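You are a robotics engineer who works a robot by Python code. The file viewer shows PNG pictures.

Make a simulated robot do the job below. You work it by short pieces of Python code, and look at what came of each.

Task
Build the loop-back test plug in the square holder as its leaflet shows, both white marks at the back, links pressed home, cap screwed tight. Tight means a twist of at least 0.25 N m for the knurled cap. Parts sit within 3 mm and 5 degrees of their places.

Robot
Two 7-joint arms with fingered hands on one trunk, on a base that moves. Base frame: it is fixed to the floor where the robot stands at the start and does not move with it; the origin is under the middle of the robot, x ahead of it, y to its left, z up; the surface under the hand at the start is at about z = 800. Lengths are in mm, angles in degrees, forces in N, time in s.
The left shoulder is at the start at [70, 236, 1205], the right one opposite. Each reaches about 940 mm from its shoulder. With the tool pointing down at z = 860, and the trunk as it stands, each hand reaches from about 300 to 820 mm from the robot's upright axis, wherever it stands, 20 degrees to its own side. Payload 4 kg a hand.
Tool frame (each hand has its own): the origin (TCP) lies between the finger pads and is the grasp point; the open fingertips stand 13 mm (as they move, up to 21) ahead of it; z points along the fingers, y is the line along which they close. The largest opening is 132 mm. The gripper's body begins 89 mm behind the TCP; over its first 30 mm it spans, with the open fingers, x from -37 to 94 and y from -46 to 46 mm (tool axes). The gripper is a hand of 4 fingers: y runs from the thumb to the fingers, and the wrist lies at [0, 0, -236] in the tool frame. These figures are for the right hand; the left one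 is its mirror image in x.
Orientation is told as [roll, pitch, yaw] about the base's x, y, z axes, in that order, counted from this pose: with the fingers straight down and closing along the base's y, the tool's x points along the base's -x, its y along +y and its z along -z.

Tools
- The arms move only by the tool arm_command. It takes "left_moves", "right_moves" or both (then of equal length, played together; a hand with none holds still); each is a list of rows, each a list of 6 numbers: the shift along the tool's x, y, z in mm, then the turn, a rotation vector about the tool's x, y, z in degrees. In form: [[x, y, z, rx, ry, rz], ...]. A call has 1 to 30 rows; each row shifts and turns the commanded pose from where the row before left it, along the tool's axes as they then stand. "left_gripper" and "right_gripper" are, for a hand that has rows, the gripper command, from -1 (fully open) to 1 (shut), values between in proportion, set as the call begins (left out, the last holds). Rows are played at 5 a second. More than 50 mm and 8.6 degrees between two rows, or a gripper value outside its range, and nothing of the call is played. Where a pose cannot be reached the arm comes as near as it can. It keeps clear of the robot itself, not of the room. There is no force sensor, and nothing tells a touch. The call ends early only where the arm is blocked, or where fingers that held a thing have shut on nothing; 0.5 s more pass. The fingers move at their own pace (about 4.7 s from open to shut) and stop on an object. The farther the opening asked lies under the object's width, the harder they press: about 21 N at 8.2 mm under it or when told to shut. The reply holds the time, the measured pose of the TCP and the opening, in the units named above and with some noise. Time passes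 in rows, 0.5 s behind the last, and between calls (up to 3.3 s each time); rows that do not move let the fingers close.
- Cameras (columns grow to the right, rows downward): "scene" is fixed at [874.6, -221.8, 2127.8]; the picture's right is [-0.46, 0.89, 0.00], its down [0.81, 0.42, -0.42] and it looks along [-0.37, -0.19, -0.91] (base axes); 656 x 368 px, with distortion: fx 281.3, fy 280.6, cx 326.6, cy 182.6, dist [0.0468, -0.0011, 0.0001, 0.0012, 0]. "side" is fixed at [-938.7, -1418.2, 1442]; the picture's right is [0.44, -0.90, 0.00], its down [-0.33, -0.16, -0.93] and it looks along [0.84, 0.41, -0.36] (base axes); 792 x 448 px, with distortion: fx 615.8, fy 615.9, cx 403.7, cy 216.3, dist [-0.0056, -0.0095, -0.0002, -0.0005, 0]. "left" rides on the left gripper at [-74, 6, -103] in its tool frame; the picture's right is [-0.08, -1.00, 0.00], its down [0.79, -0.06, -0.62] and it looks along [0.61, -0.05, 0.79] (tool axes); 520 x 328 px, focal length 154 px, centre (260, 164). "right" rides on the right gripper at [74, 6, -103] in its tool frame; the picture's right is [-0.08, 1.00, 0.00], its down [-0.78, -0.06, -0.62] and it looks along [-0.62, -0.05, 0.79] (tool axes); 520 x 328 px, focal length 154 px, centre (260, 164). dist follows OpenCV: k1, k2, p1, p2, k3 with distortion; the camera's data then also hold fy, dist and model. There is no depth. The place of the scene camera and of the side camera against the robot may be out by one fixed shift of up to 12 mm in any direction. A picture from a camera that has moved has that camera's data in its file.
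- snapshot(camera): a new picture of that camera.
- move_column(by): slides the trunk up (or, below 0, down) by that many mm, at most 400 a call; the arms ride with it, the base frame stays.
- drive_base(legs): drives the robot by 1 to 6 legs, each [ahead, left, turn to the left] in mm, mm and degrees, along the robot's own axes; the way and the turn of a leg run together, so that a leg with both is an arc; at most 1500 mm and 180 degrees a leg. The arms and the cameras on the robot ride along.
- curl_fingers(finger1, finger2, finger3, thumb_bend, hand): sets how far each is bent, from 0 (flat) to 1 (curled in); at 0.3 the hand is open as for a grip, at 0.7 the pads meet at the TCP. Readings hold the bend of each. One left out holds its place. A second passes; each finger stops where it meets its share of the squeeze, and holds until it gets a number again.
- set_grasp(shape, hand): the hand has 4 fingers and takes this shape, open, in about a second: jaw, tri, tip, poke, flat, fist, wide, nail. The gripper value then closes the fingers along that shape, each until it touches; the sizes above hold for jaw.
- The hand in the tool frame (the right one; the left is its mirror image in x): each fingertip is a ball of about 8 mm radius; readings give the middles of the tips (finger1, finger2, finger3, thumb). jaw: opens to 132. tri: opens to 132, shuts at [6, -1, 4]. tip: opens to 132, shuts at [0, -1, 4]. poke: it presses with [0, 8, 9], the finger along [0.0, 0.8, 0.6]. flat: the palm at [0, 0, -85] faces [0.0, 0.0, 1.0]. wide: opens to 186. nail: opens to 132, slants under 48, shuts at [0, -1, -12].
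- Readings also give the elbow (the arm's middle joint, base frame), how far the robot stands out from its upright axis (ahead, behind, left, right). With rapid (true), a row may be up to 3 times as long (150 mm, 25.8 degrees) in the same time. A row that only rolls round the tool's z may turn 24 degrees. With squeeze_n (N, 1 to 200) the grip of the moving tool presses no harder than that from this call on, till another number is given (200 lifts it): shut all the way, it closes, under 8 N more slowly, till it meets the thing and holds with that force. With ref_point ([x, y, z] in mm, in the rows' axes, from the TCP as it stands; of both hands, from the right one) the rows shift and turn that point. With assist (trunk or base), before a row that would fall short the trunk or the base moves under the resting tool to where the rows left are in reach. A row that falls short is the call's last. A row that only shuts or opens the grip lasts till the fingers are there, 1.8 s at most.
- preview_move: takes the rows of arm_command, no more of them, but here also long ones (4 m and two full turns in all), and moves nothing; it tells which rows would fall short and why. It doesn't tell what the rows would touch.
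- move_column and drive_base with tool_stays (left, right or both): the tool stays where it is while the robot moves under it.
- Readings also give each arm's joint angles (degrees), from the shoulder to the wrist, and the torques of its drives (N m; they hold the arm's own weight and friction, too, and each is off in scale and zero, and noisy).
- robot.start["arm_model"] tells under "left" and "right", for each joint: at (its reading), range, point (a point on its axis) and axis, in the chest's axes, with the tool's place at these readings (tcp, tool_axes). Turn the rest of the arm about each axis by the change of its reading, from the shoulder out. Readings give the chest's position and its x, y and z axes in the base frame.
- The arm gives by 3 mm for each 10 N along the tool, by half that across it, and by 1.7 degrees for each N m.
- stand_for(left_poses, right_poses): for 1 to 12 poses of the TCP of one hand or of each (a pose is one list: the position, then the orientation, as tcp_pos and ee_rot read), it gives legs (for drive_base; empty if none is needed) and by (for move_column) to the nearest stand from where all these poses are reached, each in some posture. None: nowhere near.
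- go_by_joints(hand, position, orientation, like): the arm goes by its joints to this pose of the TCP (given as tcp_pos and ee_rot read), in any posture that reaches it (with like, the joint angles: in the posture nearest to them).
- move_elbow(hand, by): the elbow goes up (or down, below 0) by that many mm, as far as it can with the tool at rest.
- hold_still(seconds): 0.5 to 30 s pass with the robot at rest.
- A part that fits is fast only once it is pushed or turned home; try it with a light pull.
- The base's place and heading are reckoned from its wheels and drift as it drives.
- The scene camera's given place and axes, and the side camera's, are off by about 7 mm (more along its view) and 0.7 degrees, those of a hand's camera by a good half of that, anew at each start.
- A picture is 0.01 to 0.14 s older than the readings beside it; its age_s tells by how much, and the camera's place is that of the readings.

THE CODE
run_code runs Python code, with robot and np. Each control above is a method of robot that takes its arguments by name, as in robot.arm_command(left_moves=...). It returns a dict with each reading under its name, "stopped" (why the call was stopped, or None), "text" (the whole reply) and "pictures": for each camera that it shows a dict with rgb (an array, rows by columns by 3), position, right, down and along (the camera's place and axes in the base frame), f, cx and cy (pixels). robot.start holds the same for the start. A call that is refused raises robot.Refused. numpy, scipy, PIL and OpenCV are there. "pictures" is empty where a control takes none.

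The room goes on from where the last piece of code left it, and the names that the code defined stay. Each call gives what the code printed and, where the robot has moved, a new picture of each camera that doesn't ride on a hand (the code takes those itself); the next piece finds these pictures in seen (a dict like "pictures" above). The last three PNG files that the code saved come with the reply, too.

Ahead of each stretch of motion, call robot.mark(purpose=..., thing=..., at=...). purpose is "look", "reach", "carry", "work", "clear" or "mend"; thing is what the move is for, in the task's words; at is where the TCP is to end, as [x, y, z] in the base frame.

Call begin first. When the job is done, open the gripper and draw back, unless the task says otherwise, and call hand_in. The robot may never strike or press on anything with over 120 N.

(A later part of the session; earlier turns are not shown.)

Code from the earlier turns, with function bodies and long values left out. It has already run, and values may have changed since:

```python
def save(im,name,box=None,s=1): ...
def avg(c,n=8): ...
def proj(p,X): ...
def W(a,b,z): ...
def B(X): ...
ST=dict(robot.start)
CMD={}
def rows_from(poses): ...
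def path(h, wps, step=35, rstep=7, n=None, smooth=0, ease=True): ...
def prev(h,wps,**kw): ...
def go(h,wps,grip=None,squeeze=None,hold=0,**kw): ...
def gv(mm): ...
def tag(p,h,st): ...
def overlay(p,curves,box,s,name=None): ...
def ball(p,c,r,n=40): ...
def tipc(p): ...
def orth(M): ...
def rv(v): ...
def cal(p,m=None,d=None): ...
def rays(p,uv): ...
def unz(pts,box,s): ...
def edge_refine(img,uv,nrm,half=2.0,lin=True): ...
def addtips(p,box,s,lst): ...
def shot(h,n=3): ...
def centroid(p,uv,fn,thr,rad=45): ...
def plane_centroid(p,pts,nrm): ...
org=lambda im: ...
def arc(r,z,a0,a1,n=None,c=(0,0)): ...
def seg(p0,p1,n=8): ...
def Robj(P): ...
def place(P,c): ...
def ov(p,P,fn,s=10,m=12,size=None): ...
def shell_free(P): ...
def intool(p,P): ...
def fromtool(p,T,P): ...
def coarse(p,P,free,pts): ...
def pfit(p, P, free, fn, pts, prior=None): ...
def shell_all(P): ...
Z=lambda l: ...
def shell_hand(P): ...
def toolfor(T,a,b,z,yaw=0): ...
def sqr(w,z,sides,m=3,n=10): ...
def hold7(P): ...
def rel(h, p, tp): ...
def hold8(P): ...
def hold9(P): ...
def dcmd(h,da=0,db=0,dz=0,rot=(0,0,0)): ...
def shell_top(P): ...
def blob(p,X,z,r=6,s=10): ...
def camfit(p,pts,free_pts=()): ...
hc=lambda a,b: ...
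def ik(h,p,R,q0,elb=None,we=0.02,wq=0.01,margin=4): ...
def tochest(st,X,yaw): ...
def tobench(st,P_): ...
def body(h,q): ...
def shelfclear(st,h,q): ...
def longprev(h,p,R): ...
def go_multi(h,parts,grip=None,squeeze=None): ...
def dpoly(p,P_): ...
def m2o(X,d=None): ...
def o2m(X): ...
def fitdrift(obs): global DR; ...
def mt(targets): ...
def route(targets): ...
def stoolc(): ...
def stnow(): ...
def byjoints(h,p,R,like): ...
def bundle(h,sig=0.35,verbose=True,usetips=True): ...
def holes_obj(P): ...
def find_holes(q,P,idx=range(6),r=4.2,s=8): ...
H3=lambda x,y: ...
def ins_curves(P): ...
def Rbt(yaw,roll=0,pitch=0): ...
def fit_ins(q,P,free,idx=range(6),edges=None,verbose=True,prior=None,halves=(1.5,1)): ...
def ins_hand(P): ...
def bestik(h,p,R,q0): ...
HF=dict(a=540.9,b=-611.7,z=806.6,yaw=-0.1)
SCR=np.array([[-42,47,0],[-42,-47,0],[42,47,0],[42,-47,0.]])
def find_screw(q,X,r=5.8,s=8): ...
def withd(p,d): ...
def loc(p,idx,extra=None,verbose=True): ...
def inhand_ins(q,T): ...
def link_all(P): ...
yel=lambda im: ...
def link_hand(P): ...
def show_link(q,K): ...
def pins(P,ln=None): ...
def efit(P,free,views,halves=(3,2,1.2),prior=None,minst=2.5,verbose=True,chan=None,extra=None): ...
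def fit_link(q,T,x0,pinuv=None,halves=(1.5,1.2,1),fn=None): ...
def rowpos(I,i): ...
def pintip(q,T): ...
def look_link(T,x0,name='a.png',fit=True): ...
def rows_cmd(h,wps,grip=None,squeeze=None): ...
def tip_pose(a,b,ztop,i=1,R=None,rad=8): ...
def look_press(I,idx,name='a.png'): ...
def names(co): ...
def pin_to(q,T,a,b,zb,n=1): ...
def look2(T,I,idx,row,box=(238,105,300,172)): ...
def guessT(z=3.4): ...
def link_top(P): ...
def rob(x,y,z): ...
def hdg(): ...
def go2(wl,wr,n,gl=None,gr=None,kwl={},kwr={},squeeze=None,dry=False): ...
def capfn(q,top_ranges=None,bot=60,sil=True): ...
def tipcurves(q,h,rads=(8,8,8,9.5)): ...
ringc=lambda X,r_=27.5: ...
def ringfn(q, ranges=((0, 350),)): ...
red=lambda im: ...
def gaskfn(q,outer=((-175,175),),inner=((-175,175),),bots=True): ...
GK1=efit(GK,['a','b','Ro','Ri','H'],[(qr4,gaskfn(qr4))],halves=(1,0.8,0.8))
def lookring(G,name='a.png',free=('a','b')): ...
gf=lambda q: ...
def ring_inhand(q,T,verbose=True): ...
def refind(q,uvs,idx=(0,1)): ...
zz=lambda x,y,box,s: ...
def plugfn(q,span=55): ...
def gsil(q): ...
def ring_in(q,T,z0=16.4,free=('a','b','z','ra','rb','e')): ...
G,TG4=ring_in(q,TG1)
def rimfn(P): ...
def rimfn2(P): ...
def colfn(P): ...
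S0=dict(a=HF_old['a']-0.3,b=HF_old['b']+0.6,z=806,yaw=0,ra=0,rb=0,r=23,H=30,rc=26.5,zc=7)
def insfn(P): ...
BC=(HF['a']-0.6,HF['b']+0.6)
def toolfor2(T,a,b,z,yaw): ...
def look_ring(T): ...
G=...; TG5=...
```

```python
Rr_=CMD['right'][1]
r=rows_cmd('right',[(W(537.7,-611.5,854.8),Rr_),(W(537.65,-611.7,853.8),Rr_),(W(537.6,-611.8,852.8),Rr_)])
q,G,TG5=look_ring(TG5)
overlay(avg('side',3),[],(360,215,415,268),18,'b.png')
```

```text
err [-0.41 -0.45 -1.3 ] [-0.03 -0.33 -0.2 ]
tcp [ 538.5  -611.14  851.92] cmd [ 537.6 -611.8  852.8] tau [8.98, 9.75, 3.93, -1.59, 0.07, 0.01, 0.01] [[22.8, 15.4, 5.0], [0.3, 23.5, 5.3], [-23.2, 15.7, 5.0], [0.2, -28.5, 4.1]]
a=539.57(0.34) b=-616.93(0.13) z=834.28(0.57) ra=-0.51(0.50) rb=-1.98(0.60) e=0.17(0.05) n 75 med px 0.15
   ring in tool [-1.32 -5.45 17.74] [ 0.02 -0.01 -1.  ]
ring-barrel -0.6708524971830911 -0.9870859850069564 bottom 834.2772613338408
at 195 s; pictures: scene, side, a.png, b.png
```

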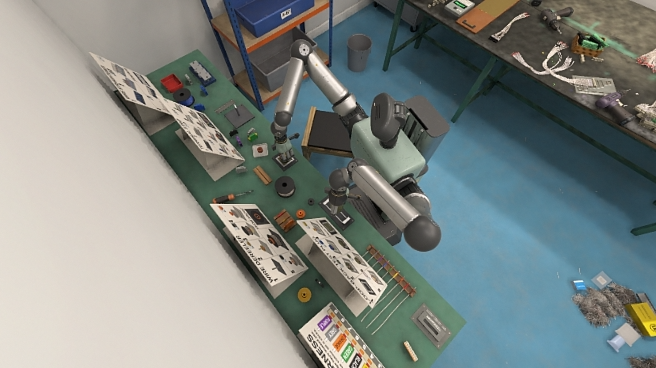

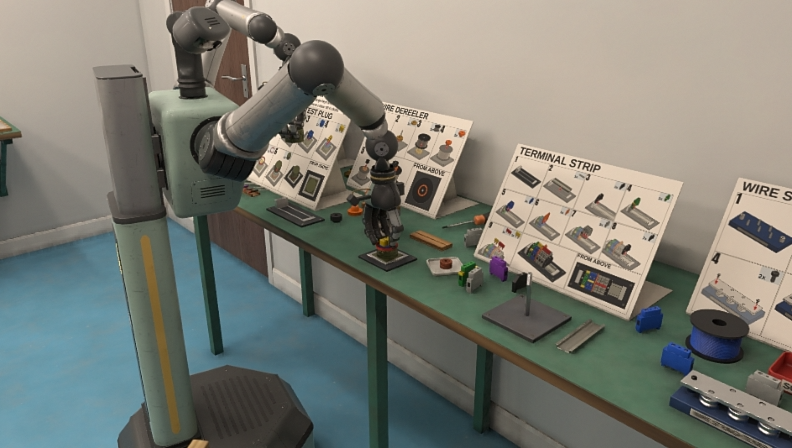

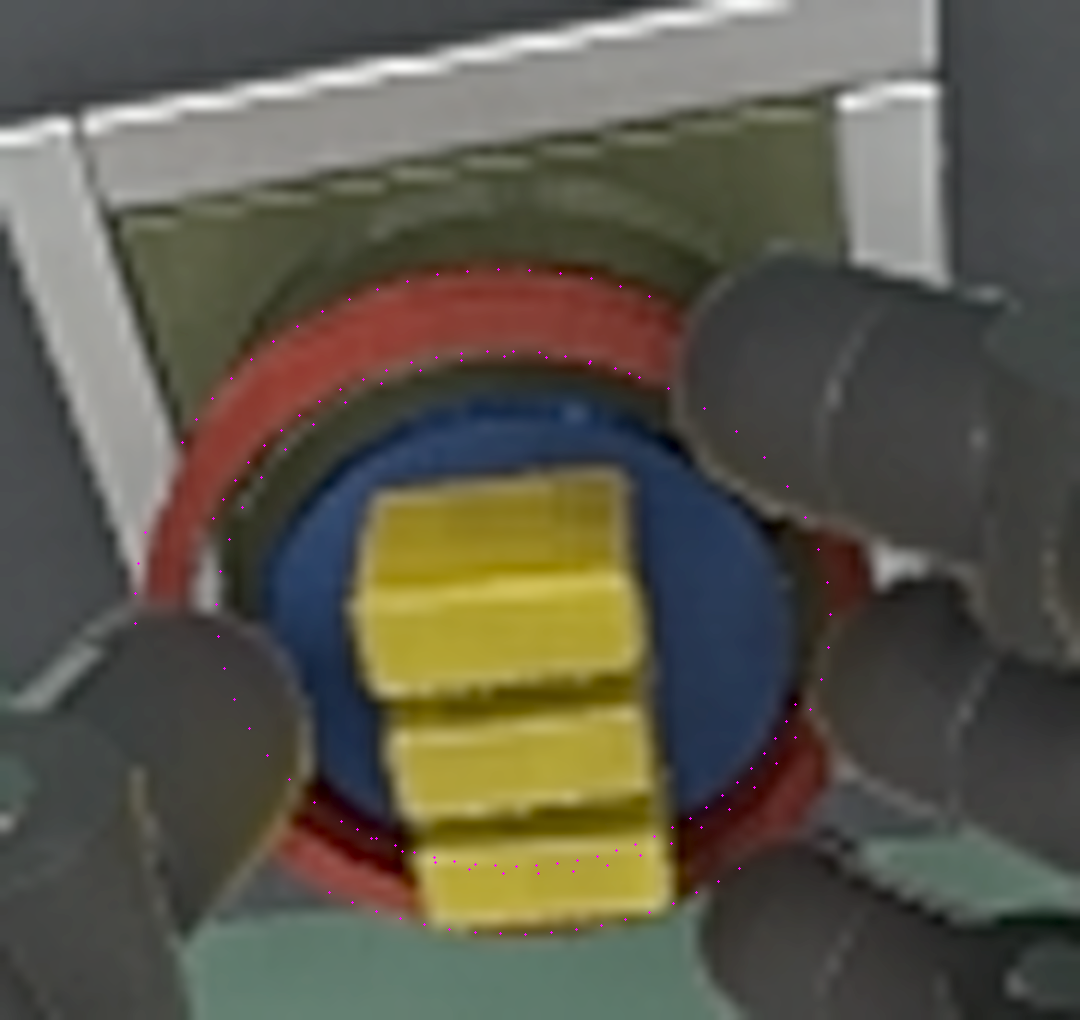

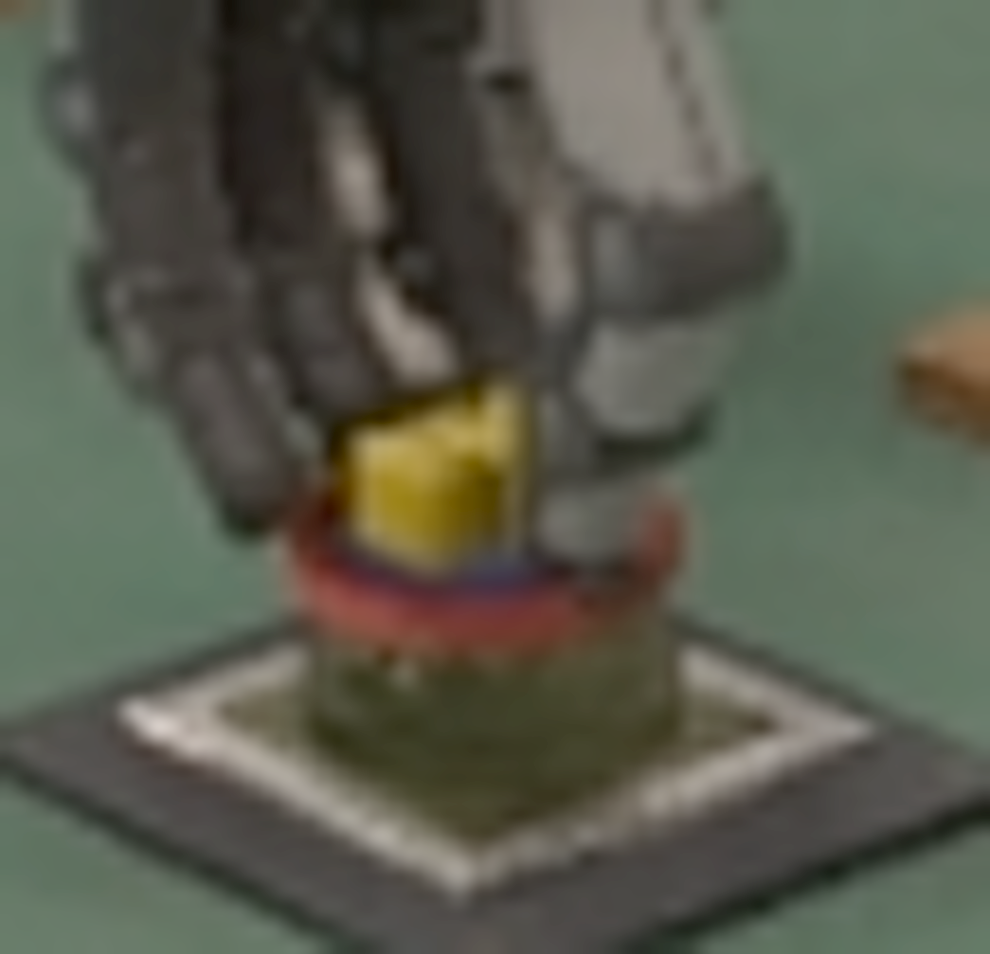

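```python
def look_ring2():
    p=shot('right'); q=loc(p,[0,1],verbose=False); print('tcp',B(q['tcp']),'cmd',B(CMD['right'][0]),'tau',ST['right_joint torques'],ST['right_fingertips'])
    G=fromtool(q,TG4,dict(GK1,e=0,Ro=27.3,Ri=23.6,H=4.0)); print('ring-barrel',G['a']-BC[0],G['b']-BC[1],'bottom',G['z'])
    Sx=dict(S0,a=BC[0],b=BC[1])
    save(overlay(q,[place(Sx,arc(23,30,0,360))]+[place(G,c) for c in gsil(q)(G)],(215,95,305,180),12),'a.png'); return q,G
r=rows_cmd('right',[dcmd('right',0.45,0.25,-0.2),dcmd('right',0.9,0.5,-0.5),dcmd('right',1.4,0.7,-1.0)])
q,G=look_ring2()
overlay(avg('side',3),[],(360,215,415,268),18,'b.png')
```

```text
err [ 0.71 -0.19  1.  ] [-0.03 -0.33 -0.4 ]
tcp [ 539.69 -610.85  851.39] cmd [ 539.  -611.1  851.8] tau [8.07, 10.48, 4.09, -1.58, 0.67, -0.13, 0.12] [[22.8, 15.4, 5.0], [0.2, 24.1, 3.7], [-23.2, 15.7, 5.0], [0.5, -29.4, 3.1]]
ring-barrel -0.12275380011840298 -0.3650389829718961 bottom 834.7576505543303
at 196 s; pictures: scene, side, a.png, b.png
```

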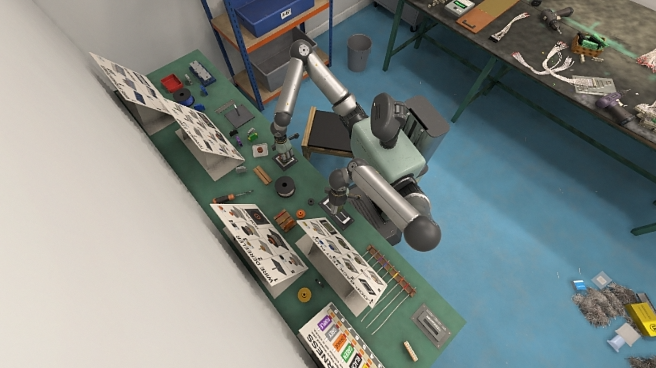

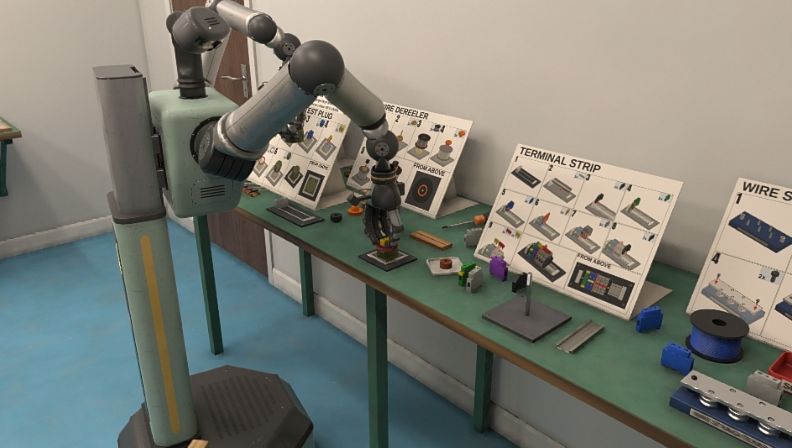

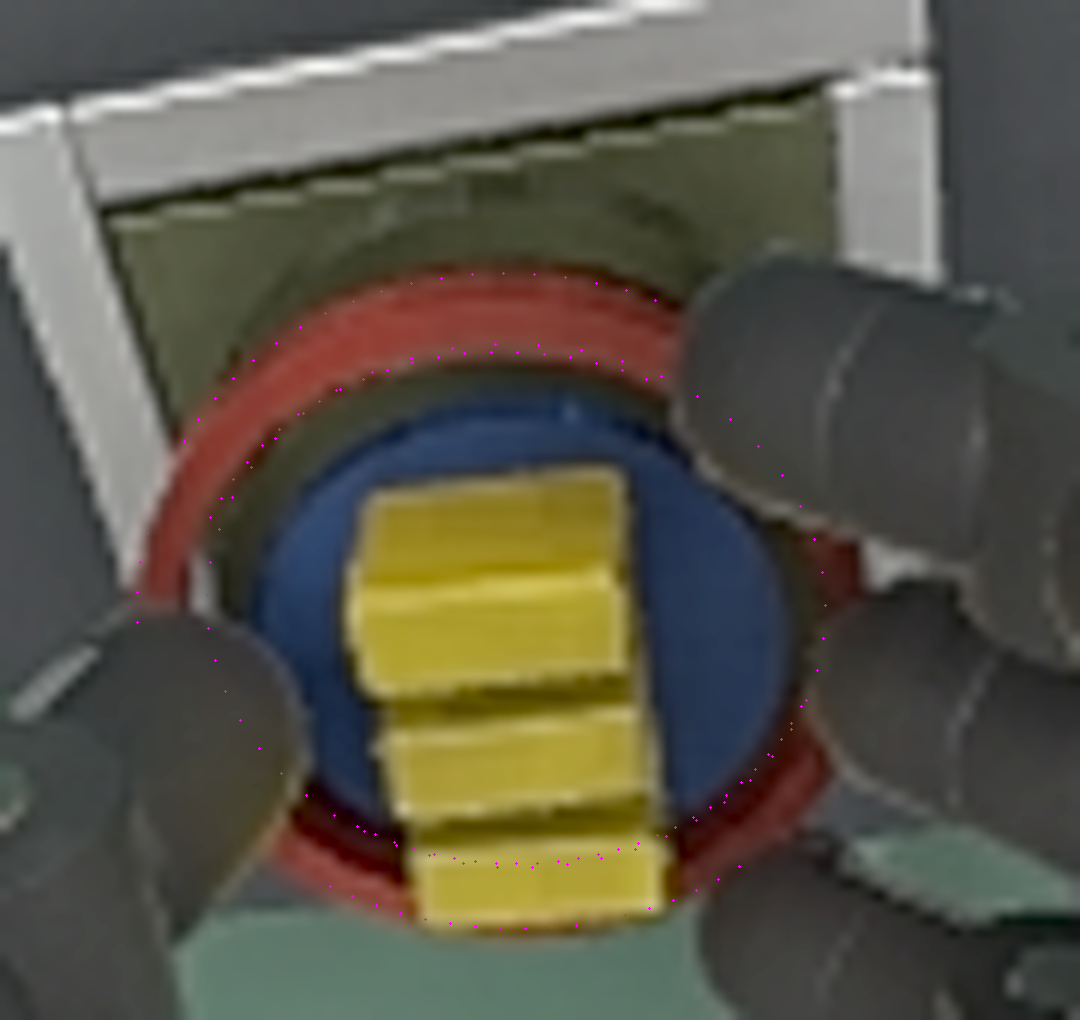

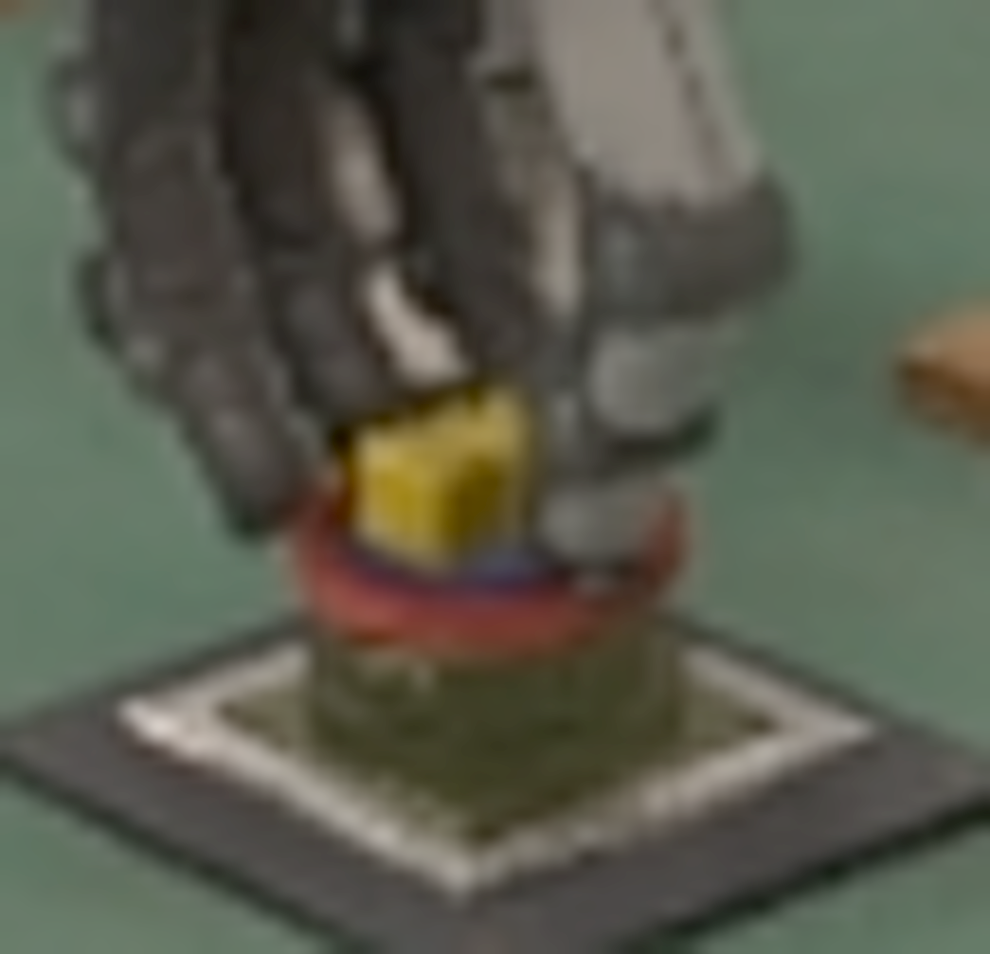

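```python
r=rows_cmd('right',[dcmd('right',0.35,0.5,0.3),dcmd('right',0.7,1.0,0.3),dcmd('right',1.0,1.4,0.0)])
q,G=look_ring2()
overlay(avg('side',3),[],(360,215,415,268),18,'b.png')
```

```text
err [ 1.42 -0.18  0.5 ] [-0.03 -0.33 -0.4 ]
tcp [ 541.17 -609.75  850.39] cmd [ 540.  -609.7  851.8] tau [10.01, 11.41, 4.79, -1.66, 0.43, 0.09, 0.09] [[22.8, 15.4, 5.0], [-0.1, 24.2, 4.9], [-23.2, 15.7, 5.0], [0.5, -29.4, 3.1]]
ring-barrel 1.3514417313704143 0.7220183287256532 bottom 833.7558550299566
at 197 s; pictures: scene, side, a.png, b.png
```

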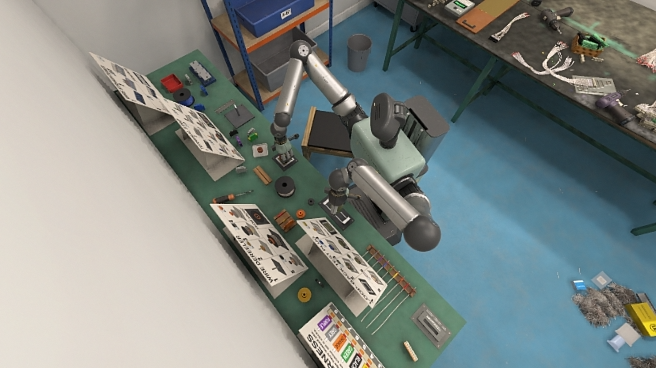

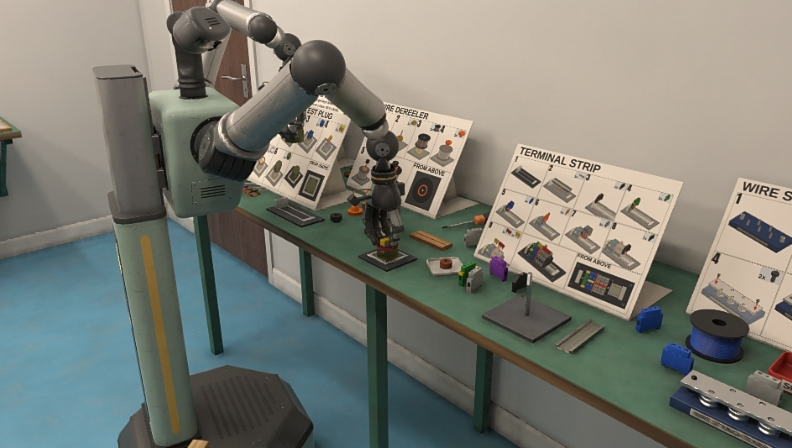

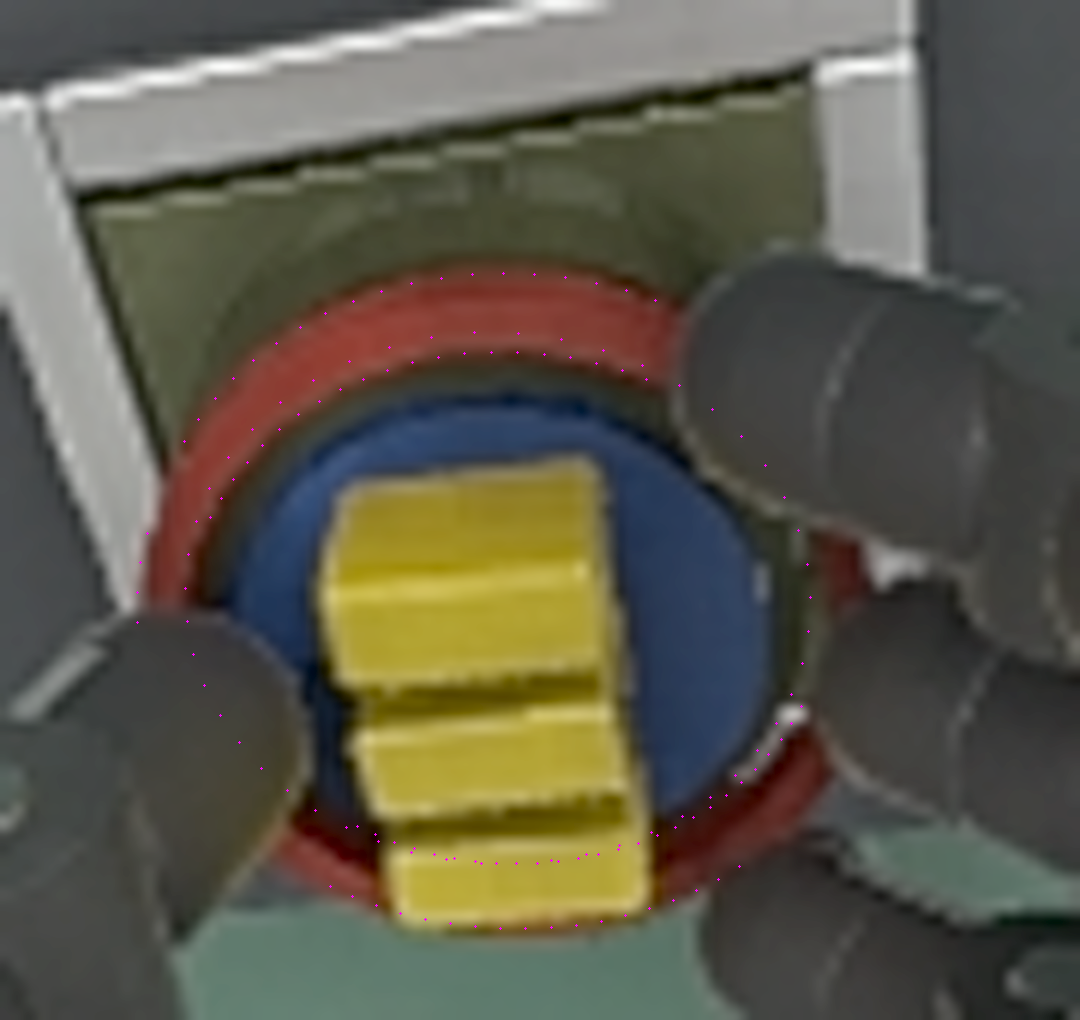

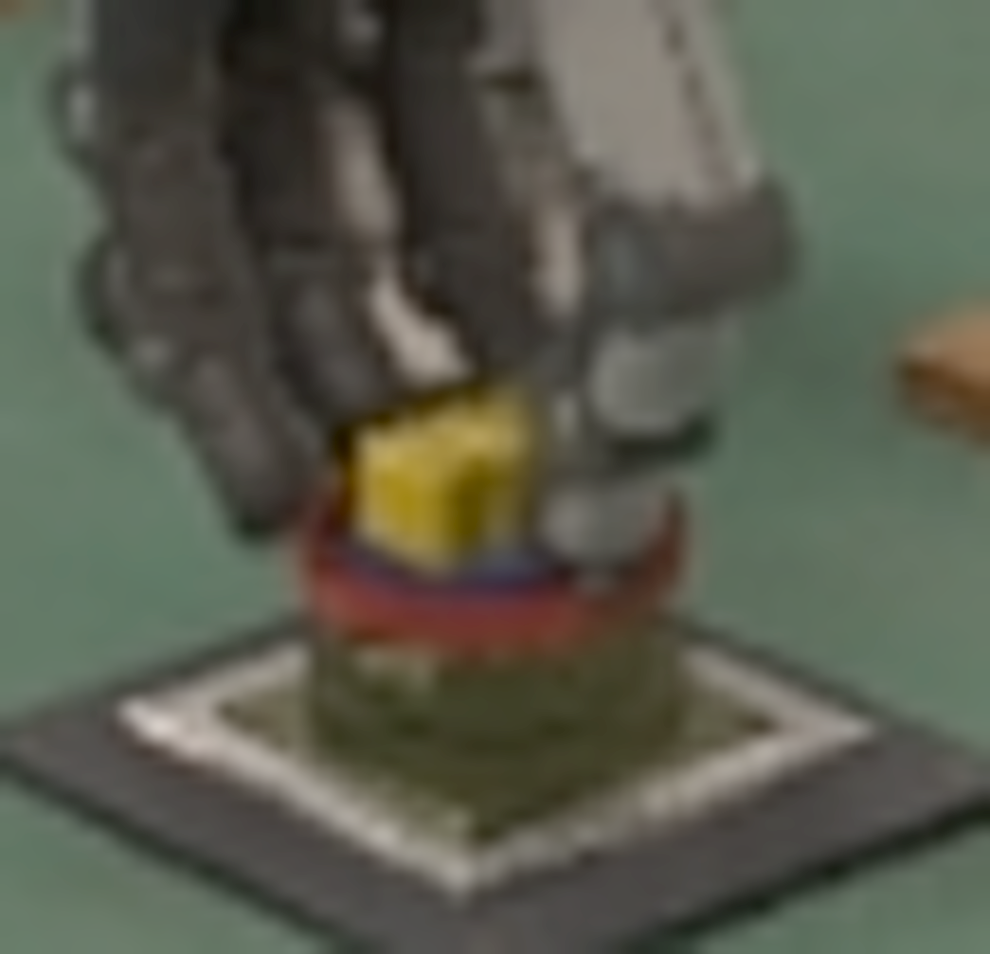

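```python
r=rows_cmd('right',[dcmd('right',-0.3,-0.4,-1.0)])
q,G=look_ring2()
robot.mark(purpose='clear',thing='red ring',at=(CMD['right'][0]).tolist())
r=go('right',[CMD['right']],n=1,grip=gv(60))
q,G=look_ring2()
overlay(avg('side',3),[],(360,215,415,268),18,'b.png')
```

```text
err [ 1.55 -0.17 -0.7 ] [-0.03 -0.33 -0.4 ]
tcp [ 540.94 -609.73  849.67] cmd [ 539.7 -610.1  850.8] tau [9.29, 10.02, 4.32, -2.1, 0.13, 0.01, -0.01] [[22.7, 15.2, 5.5], [-0.1, 24.2, 4.9], [-23.2, 15.7, 5.0], [0.5, -29.4, 3.1]]
ring-barrel 1.1106513331067163 0.7458127824316989 bottom 833.0350757124123
err [ 1.46 -0.2  -0.7 ] [-0.03 -0.33 -0.4 ]
tcp [ 540.98 -609.78  849.64] cmd [ 539.7 -610.1  850.8] tau [9.2, 10.06, 4.47, -2.04, 0.05, 0.01, 0.07] [[23.0, 38.2, 5.0], [0.7, 37.7, 5.0], [-23.0, 37.4, 5.5], [0.2, -39.1, 1.8]]
ring-barrel 1.1455123015372237 0.7005099418802274 bottom 833.0057164938281
at 198 s; pictures: scene, side, a.png, b.png
```

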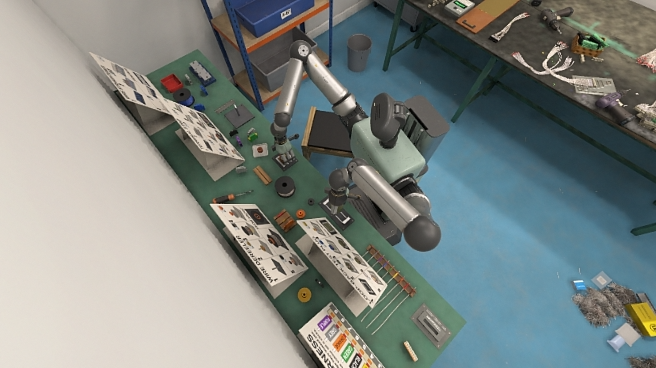

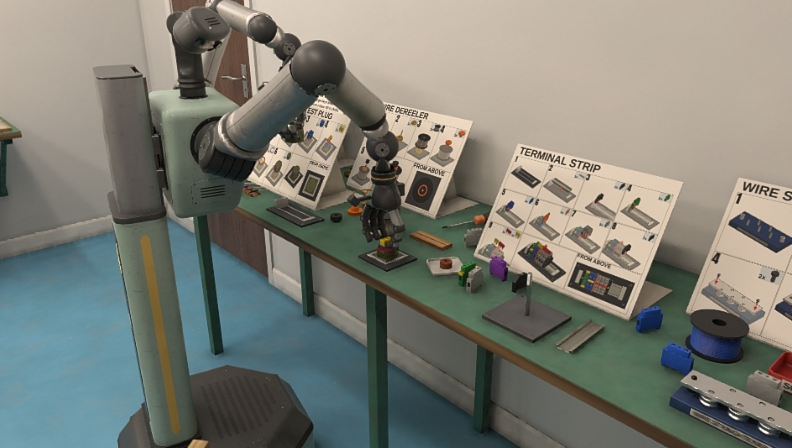

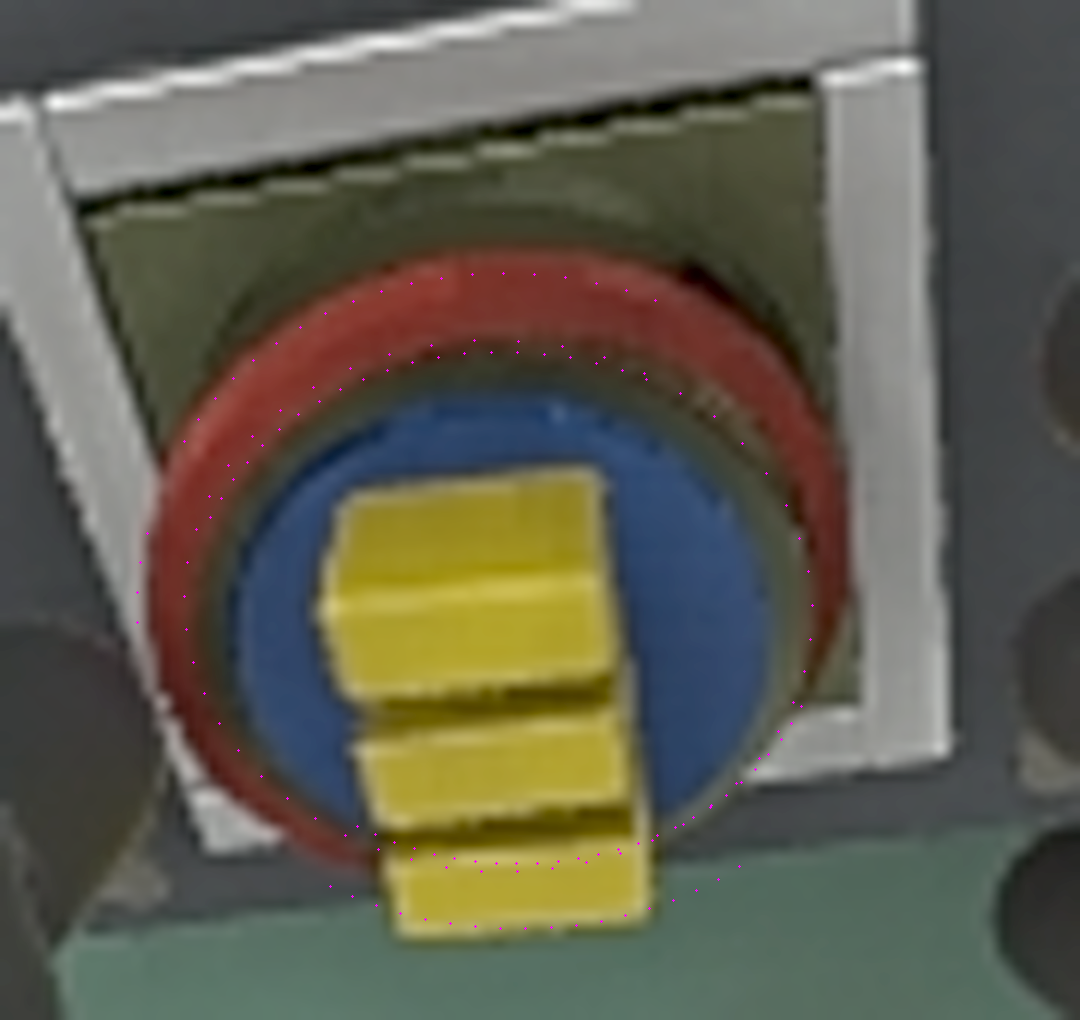

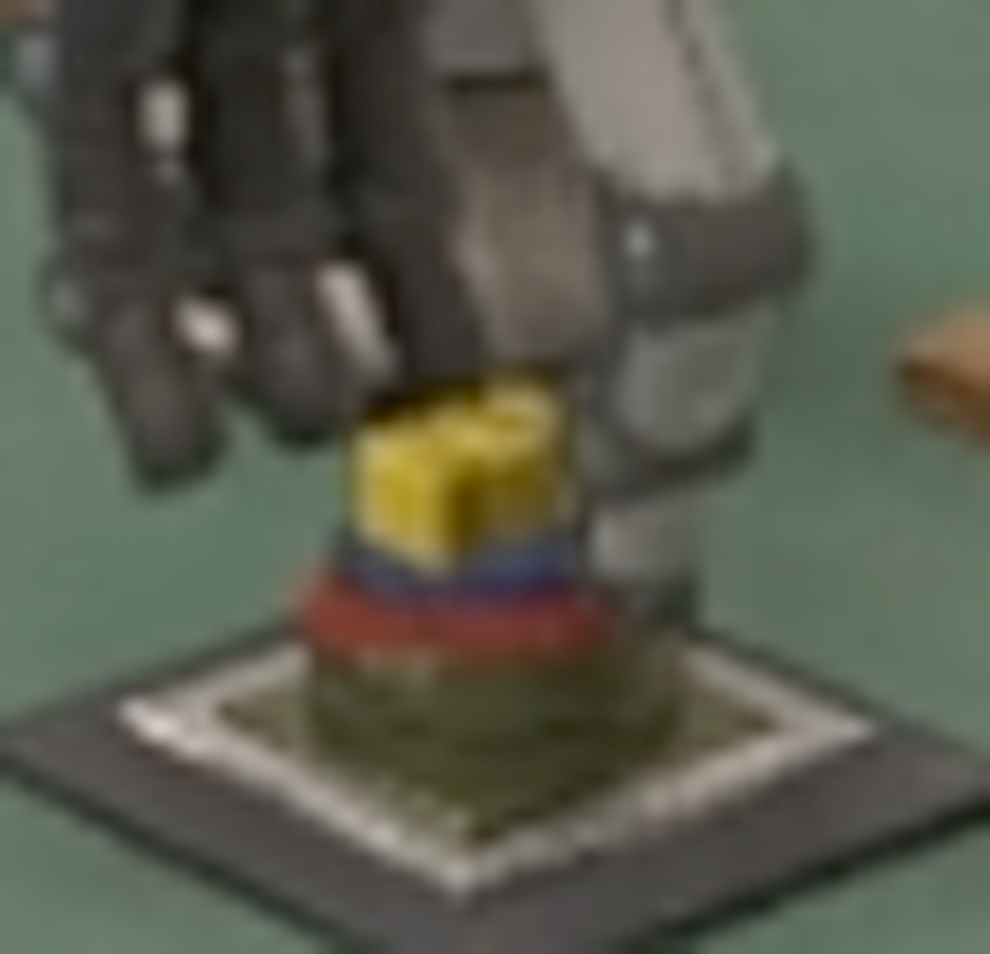

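```python
p=shot('right',6); q=loc(p,[0,1],verbose=False)
def gsil2(q):
    def fn(P):
        v=Robj(P).T@(B(q['position'])-np.array([P['a'],P['b'],P['z']])); az=np.degrees(np.arctan2(v[1],v[0]))
        A=lambda r_,z,a0,a1: arc(r_,z,az+a0,az+a1,n=max(3,int(abs(a1-a0)/4)))
        return [A(P['Ro'],0,-60,60),A(P['Ri'],P['H'],-70,70),A(P['Ro'],P['H'],78,135),A(P['Ro'],P['H'],-110,-80)]
    return fn
best=[]
for ra in (-6,-12):
  for rb in (2,8):
    Gj=efit(dict(GK1,a=541.3,b=-615.6,z=827.5,ra=ra,rb=rb,yaw=0,Ro=27.4,Ri=23.6,H=4.0),['a','b','z','ra','rb'],[(q,gsil2(q))],halves=(3,2,1.2,1),chan=red,prior=dict(a=(541.3,0.4),b=(-615.8,0.4)))
up=Robj(Gj)[:,2]; print('tilt',np.degrees(np.arccos(up[2])),'high side azimuth',np.degrees(np.arctan2(-up[1],-up[0])))
Sn=efit(dict(S0,a=541.3,b=-615.8,r=19.45,H=32.7),['a','b'],[(q,insfn)],halves=(1.5,1.2,1))
save(overlay(q,[place(Gj,c) for c in gsil2(q)(Gj)]+[place(Sn,c) for c in insfn(Sn)],(215,95,305,180),12),'a.png')
overlay(avg('side',6),[],(360,215,415,268),18,'b.png')
pl=shot('left',6); ql_=cal(pl); c=proj(ql_,W(541,-616,830)[None])[0].astype(int); print(c)
save(overlay(ql_,[],(max(c[0]-30,0),c[1]-25,c[0]+30,c[1]+25),16),'c.png')
for t in ST['right_fingertips']: print(B(q['tcp']+q['Rt']@np.array(t)))
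```

```text
a=541.44(0.17) b=-616.42(0.09) z=824.71(0.33) ra=-8.57(0.43) rb=10.17(0.54) n 84 med px 0.18
a=541.45(0.18) b=-616.43(0.09) z=824.70(0.33) ra=-8.57(0.44) rb=10.18(0.53) n 84 med px 0.18
a=541.35(0.18) b=-616.46(0.09) z=825.02(0.32) ra=-9.09(0.42) rb=10.15(0.53) n 84 med px 0.19
a=541.44(0.18) b=-616.46(0.10) z=824.90(0.34) ra=-8.95(0.44) rb=9.96(0.55) n 84 med px 0.19
tilt 13.388678877487799 high side azimuth -138.05781330314116
a=540.66(0.09) b=-615.66(0.08) n 32 med px 0.15
[177 208]
[ 522.12 -569.49  843.83]
[ 544.24 -572.27  844.23]
[ 567.79 -575.01  844.16]
[ 536.78 -648.67  848.3 ]
at 198 s; pictures: a.png, b.png, c.png
```

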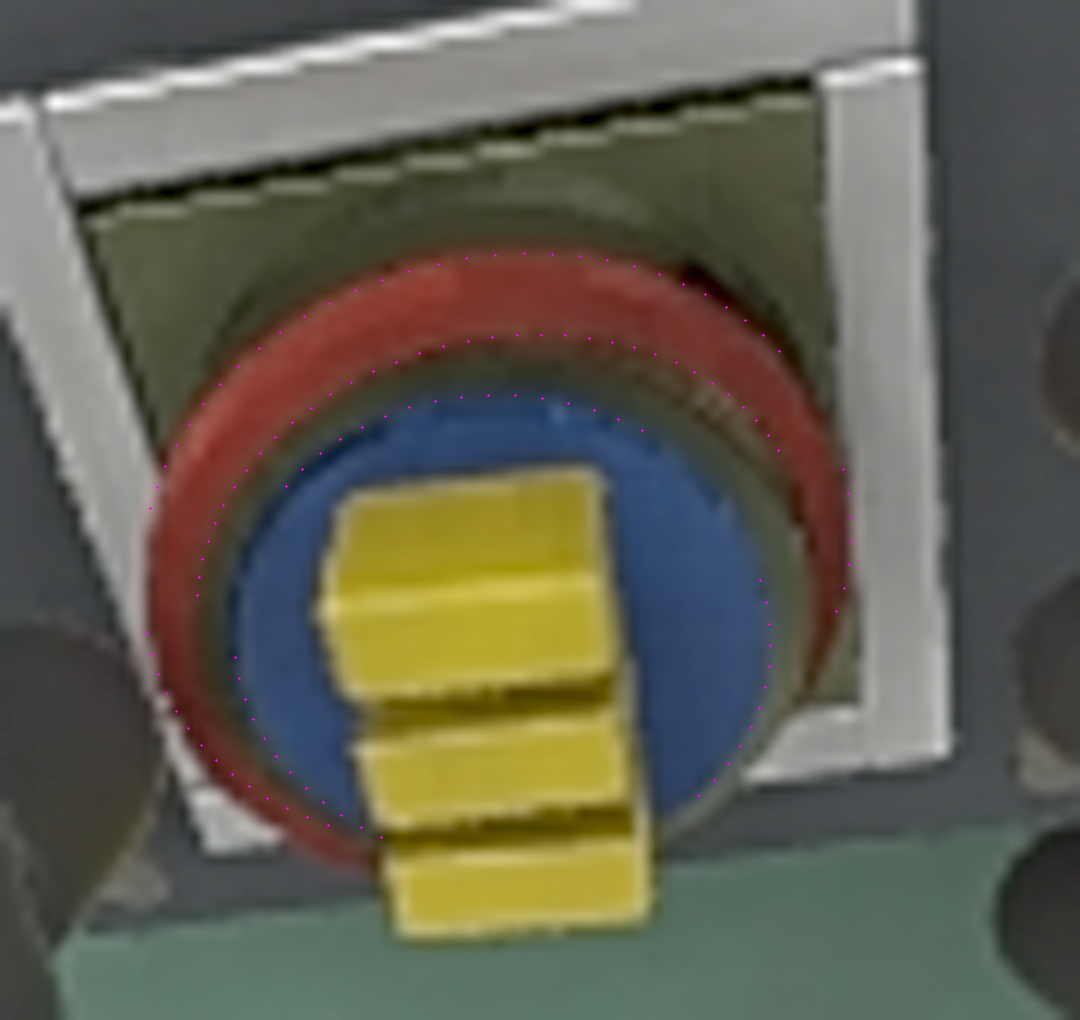

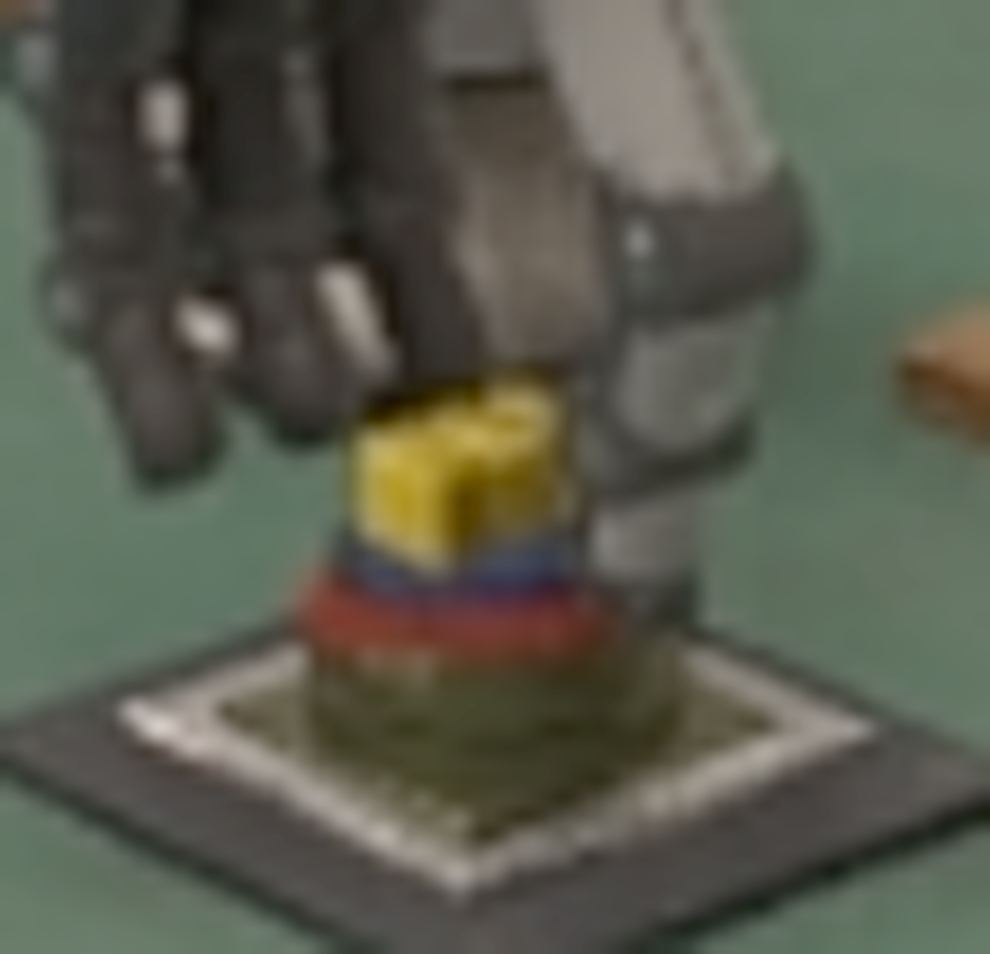

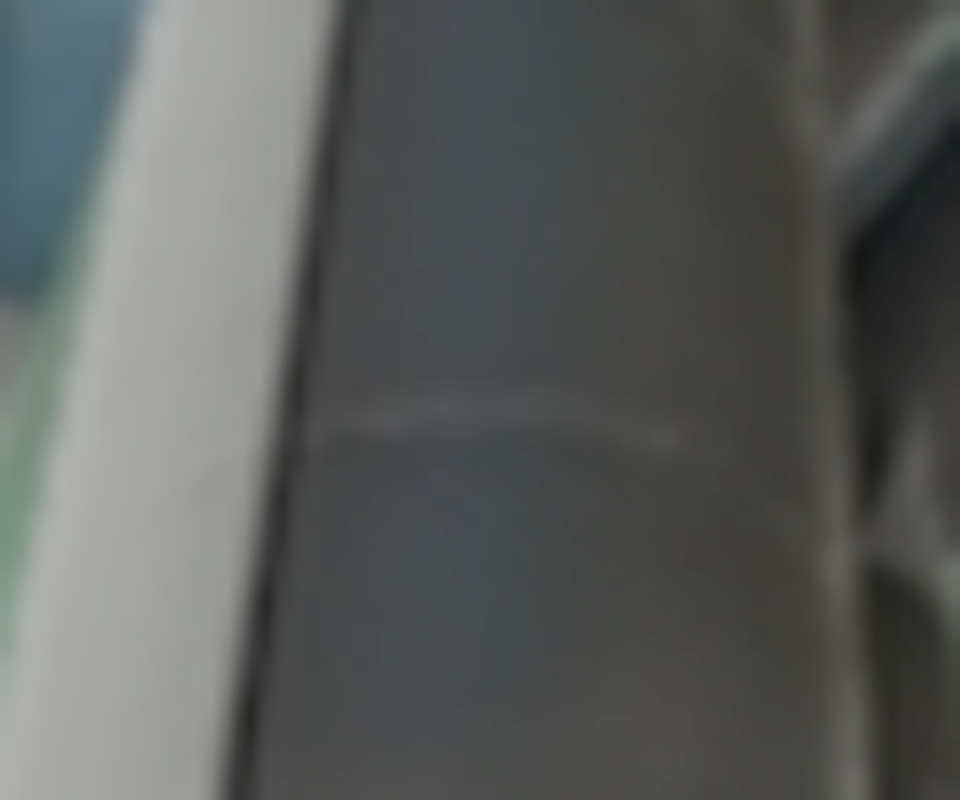

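```python
BC=(541.1,-615.8)
Ry=Rbt(-48,0); t1=(W(539.9,-616.2,849),Ry)
robot.mark(purpose='work',thing='red ring (push down to the collar)',at=W(541,-616,828).tolist())
r=go('right',[t1],n=6,ease=False,grip=gv(48))
def look_push(idx=(0,1)):
    p=shot('right')
    try: q=loc(p,idx,verbose=True)
    except Exception as e: q=cal(p); print('no loc',e)
    print('tcp',B(q['tcp']),'cmd',B(CMD['right'][0]),'tau',ST['right_joint torques'],ST['right_fingertips'])
    for i in (1,3):
        X=B(q['tcp']+q['Rt']@np.array(ST['right_fingertips'][i])); print('  tip r %.1f az %.0f z %.1f'%(np.hypot(X[0]-BC[0],X[1]-BC[1]),np.degrees(np.arctan2(X[1]-BC[1],X[0]-BC[0])),X[2]))
    Sx=dict(S0,a=BC[0],b=BC[1])
    save(overlay(q,[place(Sx,arc(23,30,0,360)),place(HF,SCR)],(185,50,345,190),8),'a.png')
    overlay(avg('side',3),[],(360,215,415,268),18,'b.png'); return q
q=look_push()
```

```text
err [ 1.94  0.48 -2.2 ] [-0.19 -0.07 -0.3 ]
loc d [-1.15  0.19  0.1 ] [0.   0.03 0.16] rad [3.4 3.6] res [-0.04 -0.03  0.04  0.03]
tcp [ 540.69 -615.53  846.9 ] cmd [ 539.9 -616.2  849. ] tau [9.98, 11.34, 5.05, -1.89, -0.02, -0.01, 0.04] [[23.4, 32.0, 5.3], [-0.1, 31.5, 5.1], [-23.8, 32.3, 5.2], [-0.3, -34.4, 2.3]]
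  tip r 31.4 az 42 z 841.8
  tip r 34.5 az -138 z 844.6
at 200 s; pictures: scene, side, a.png, b.png
```

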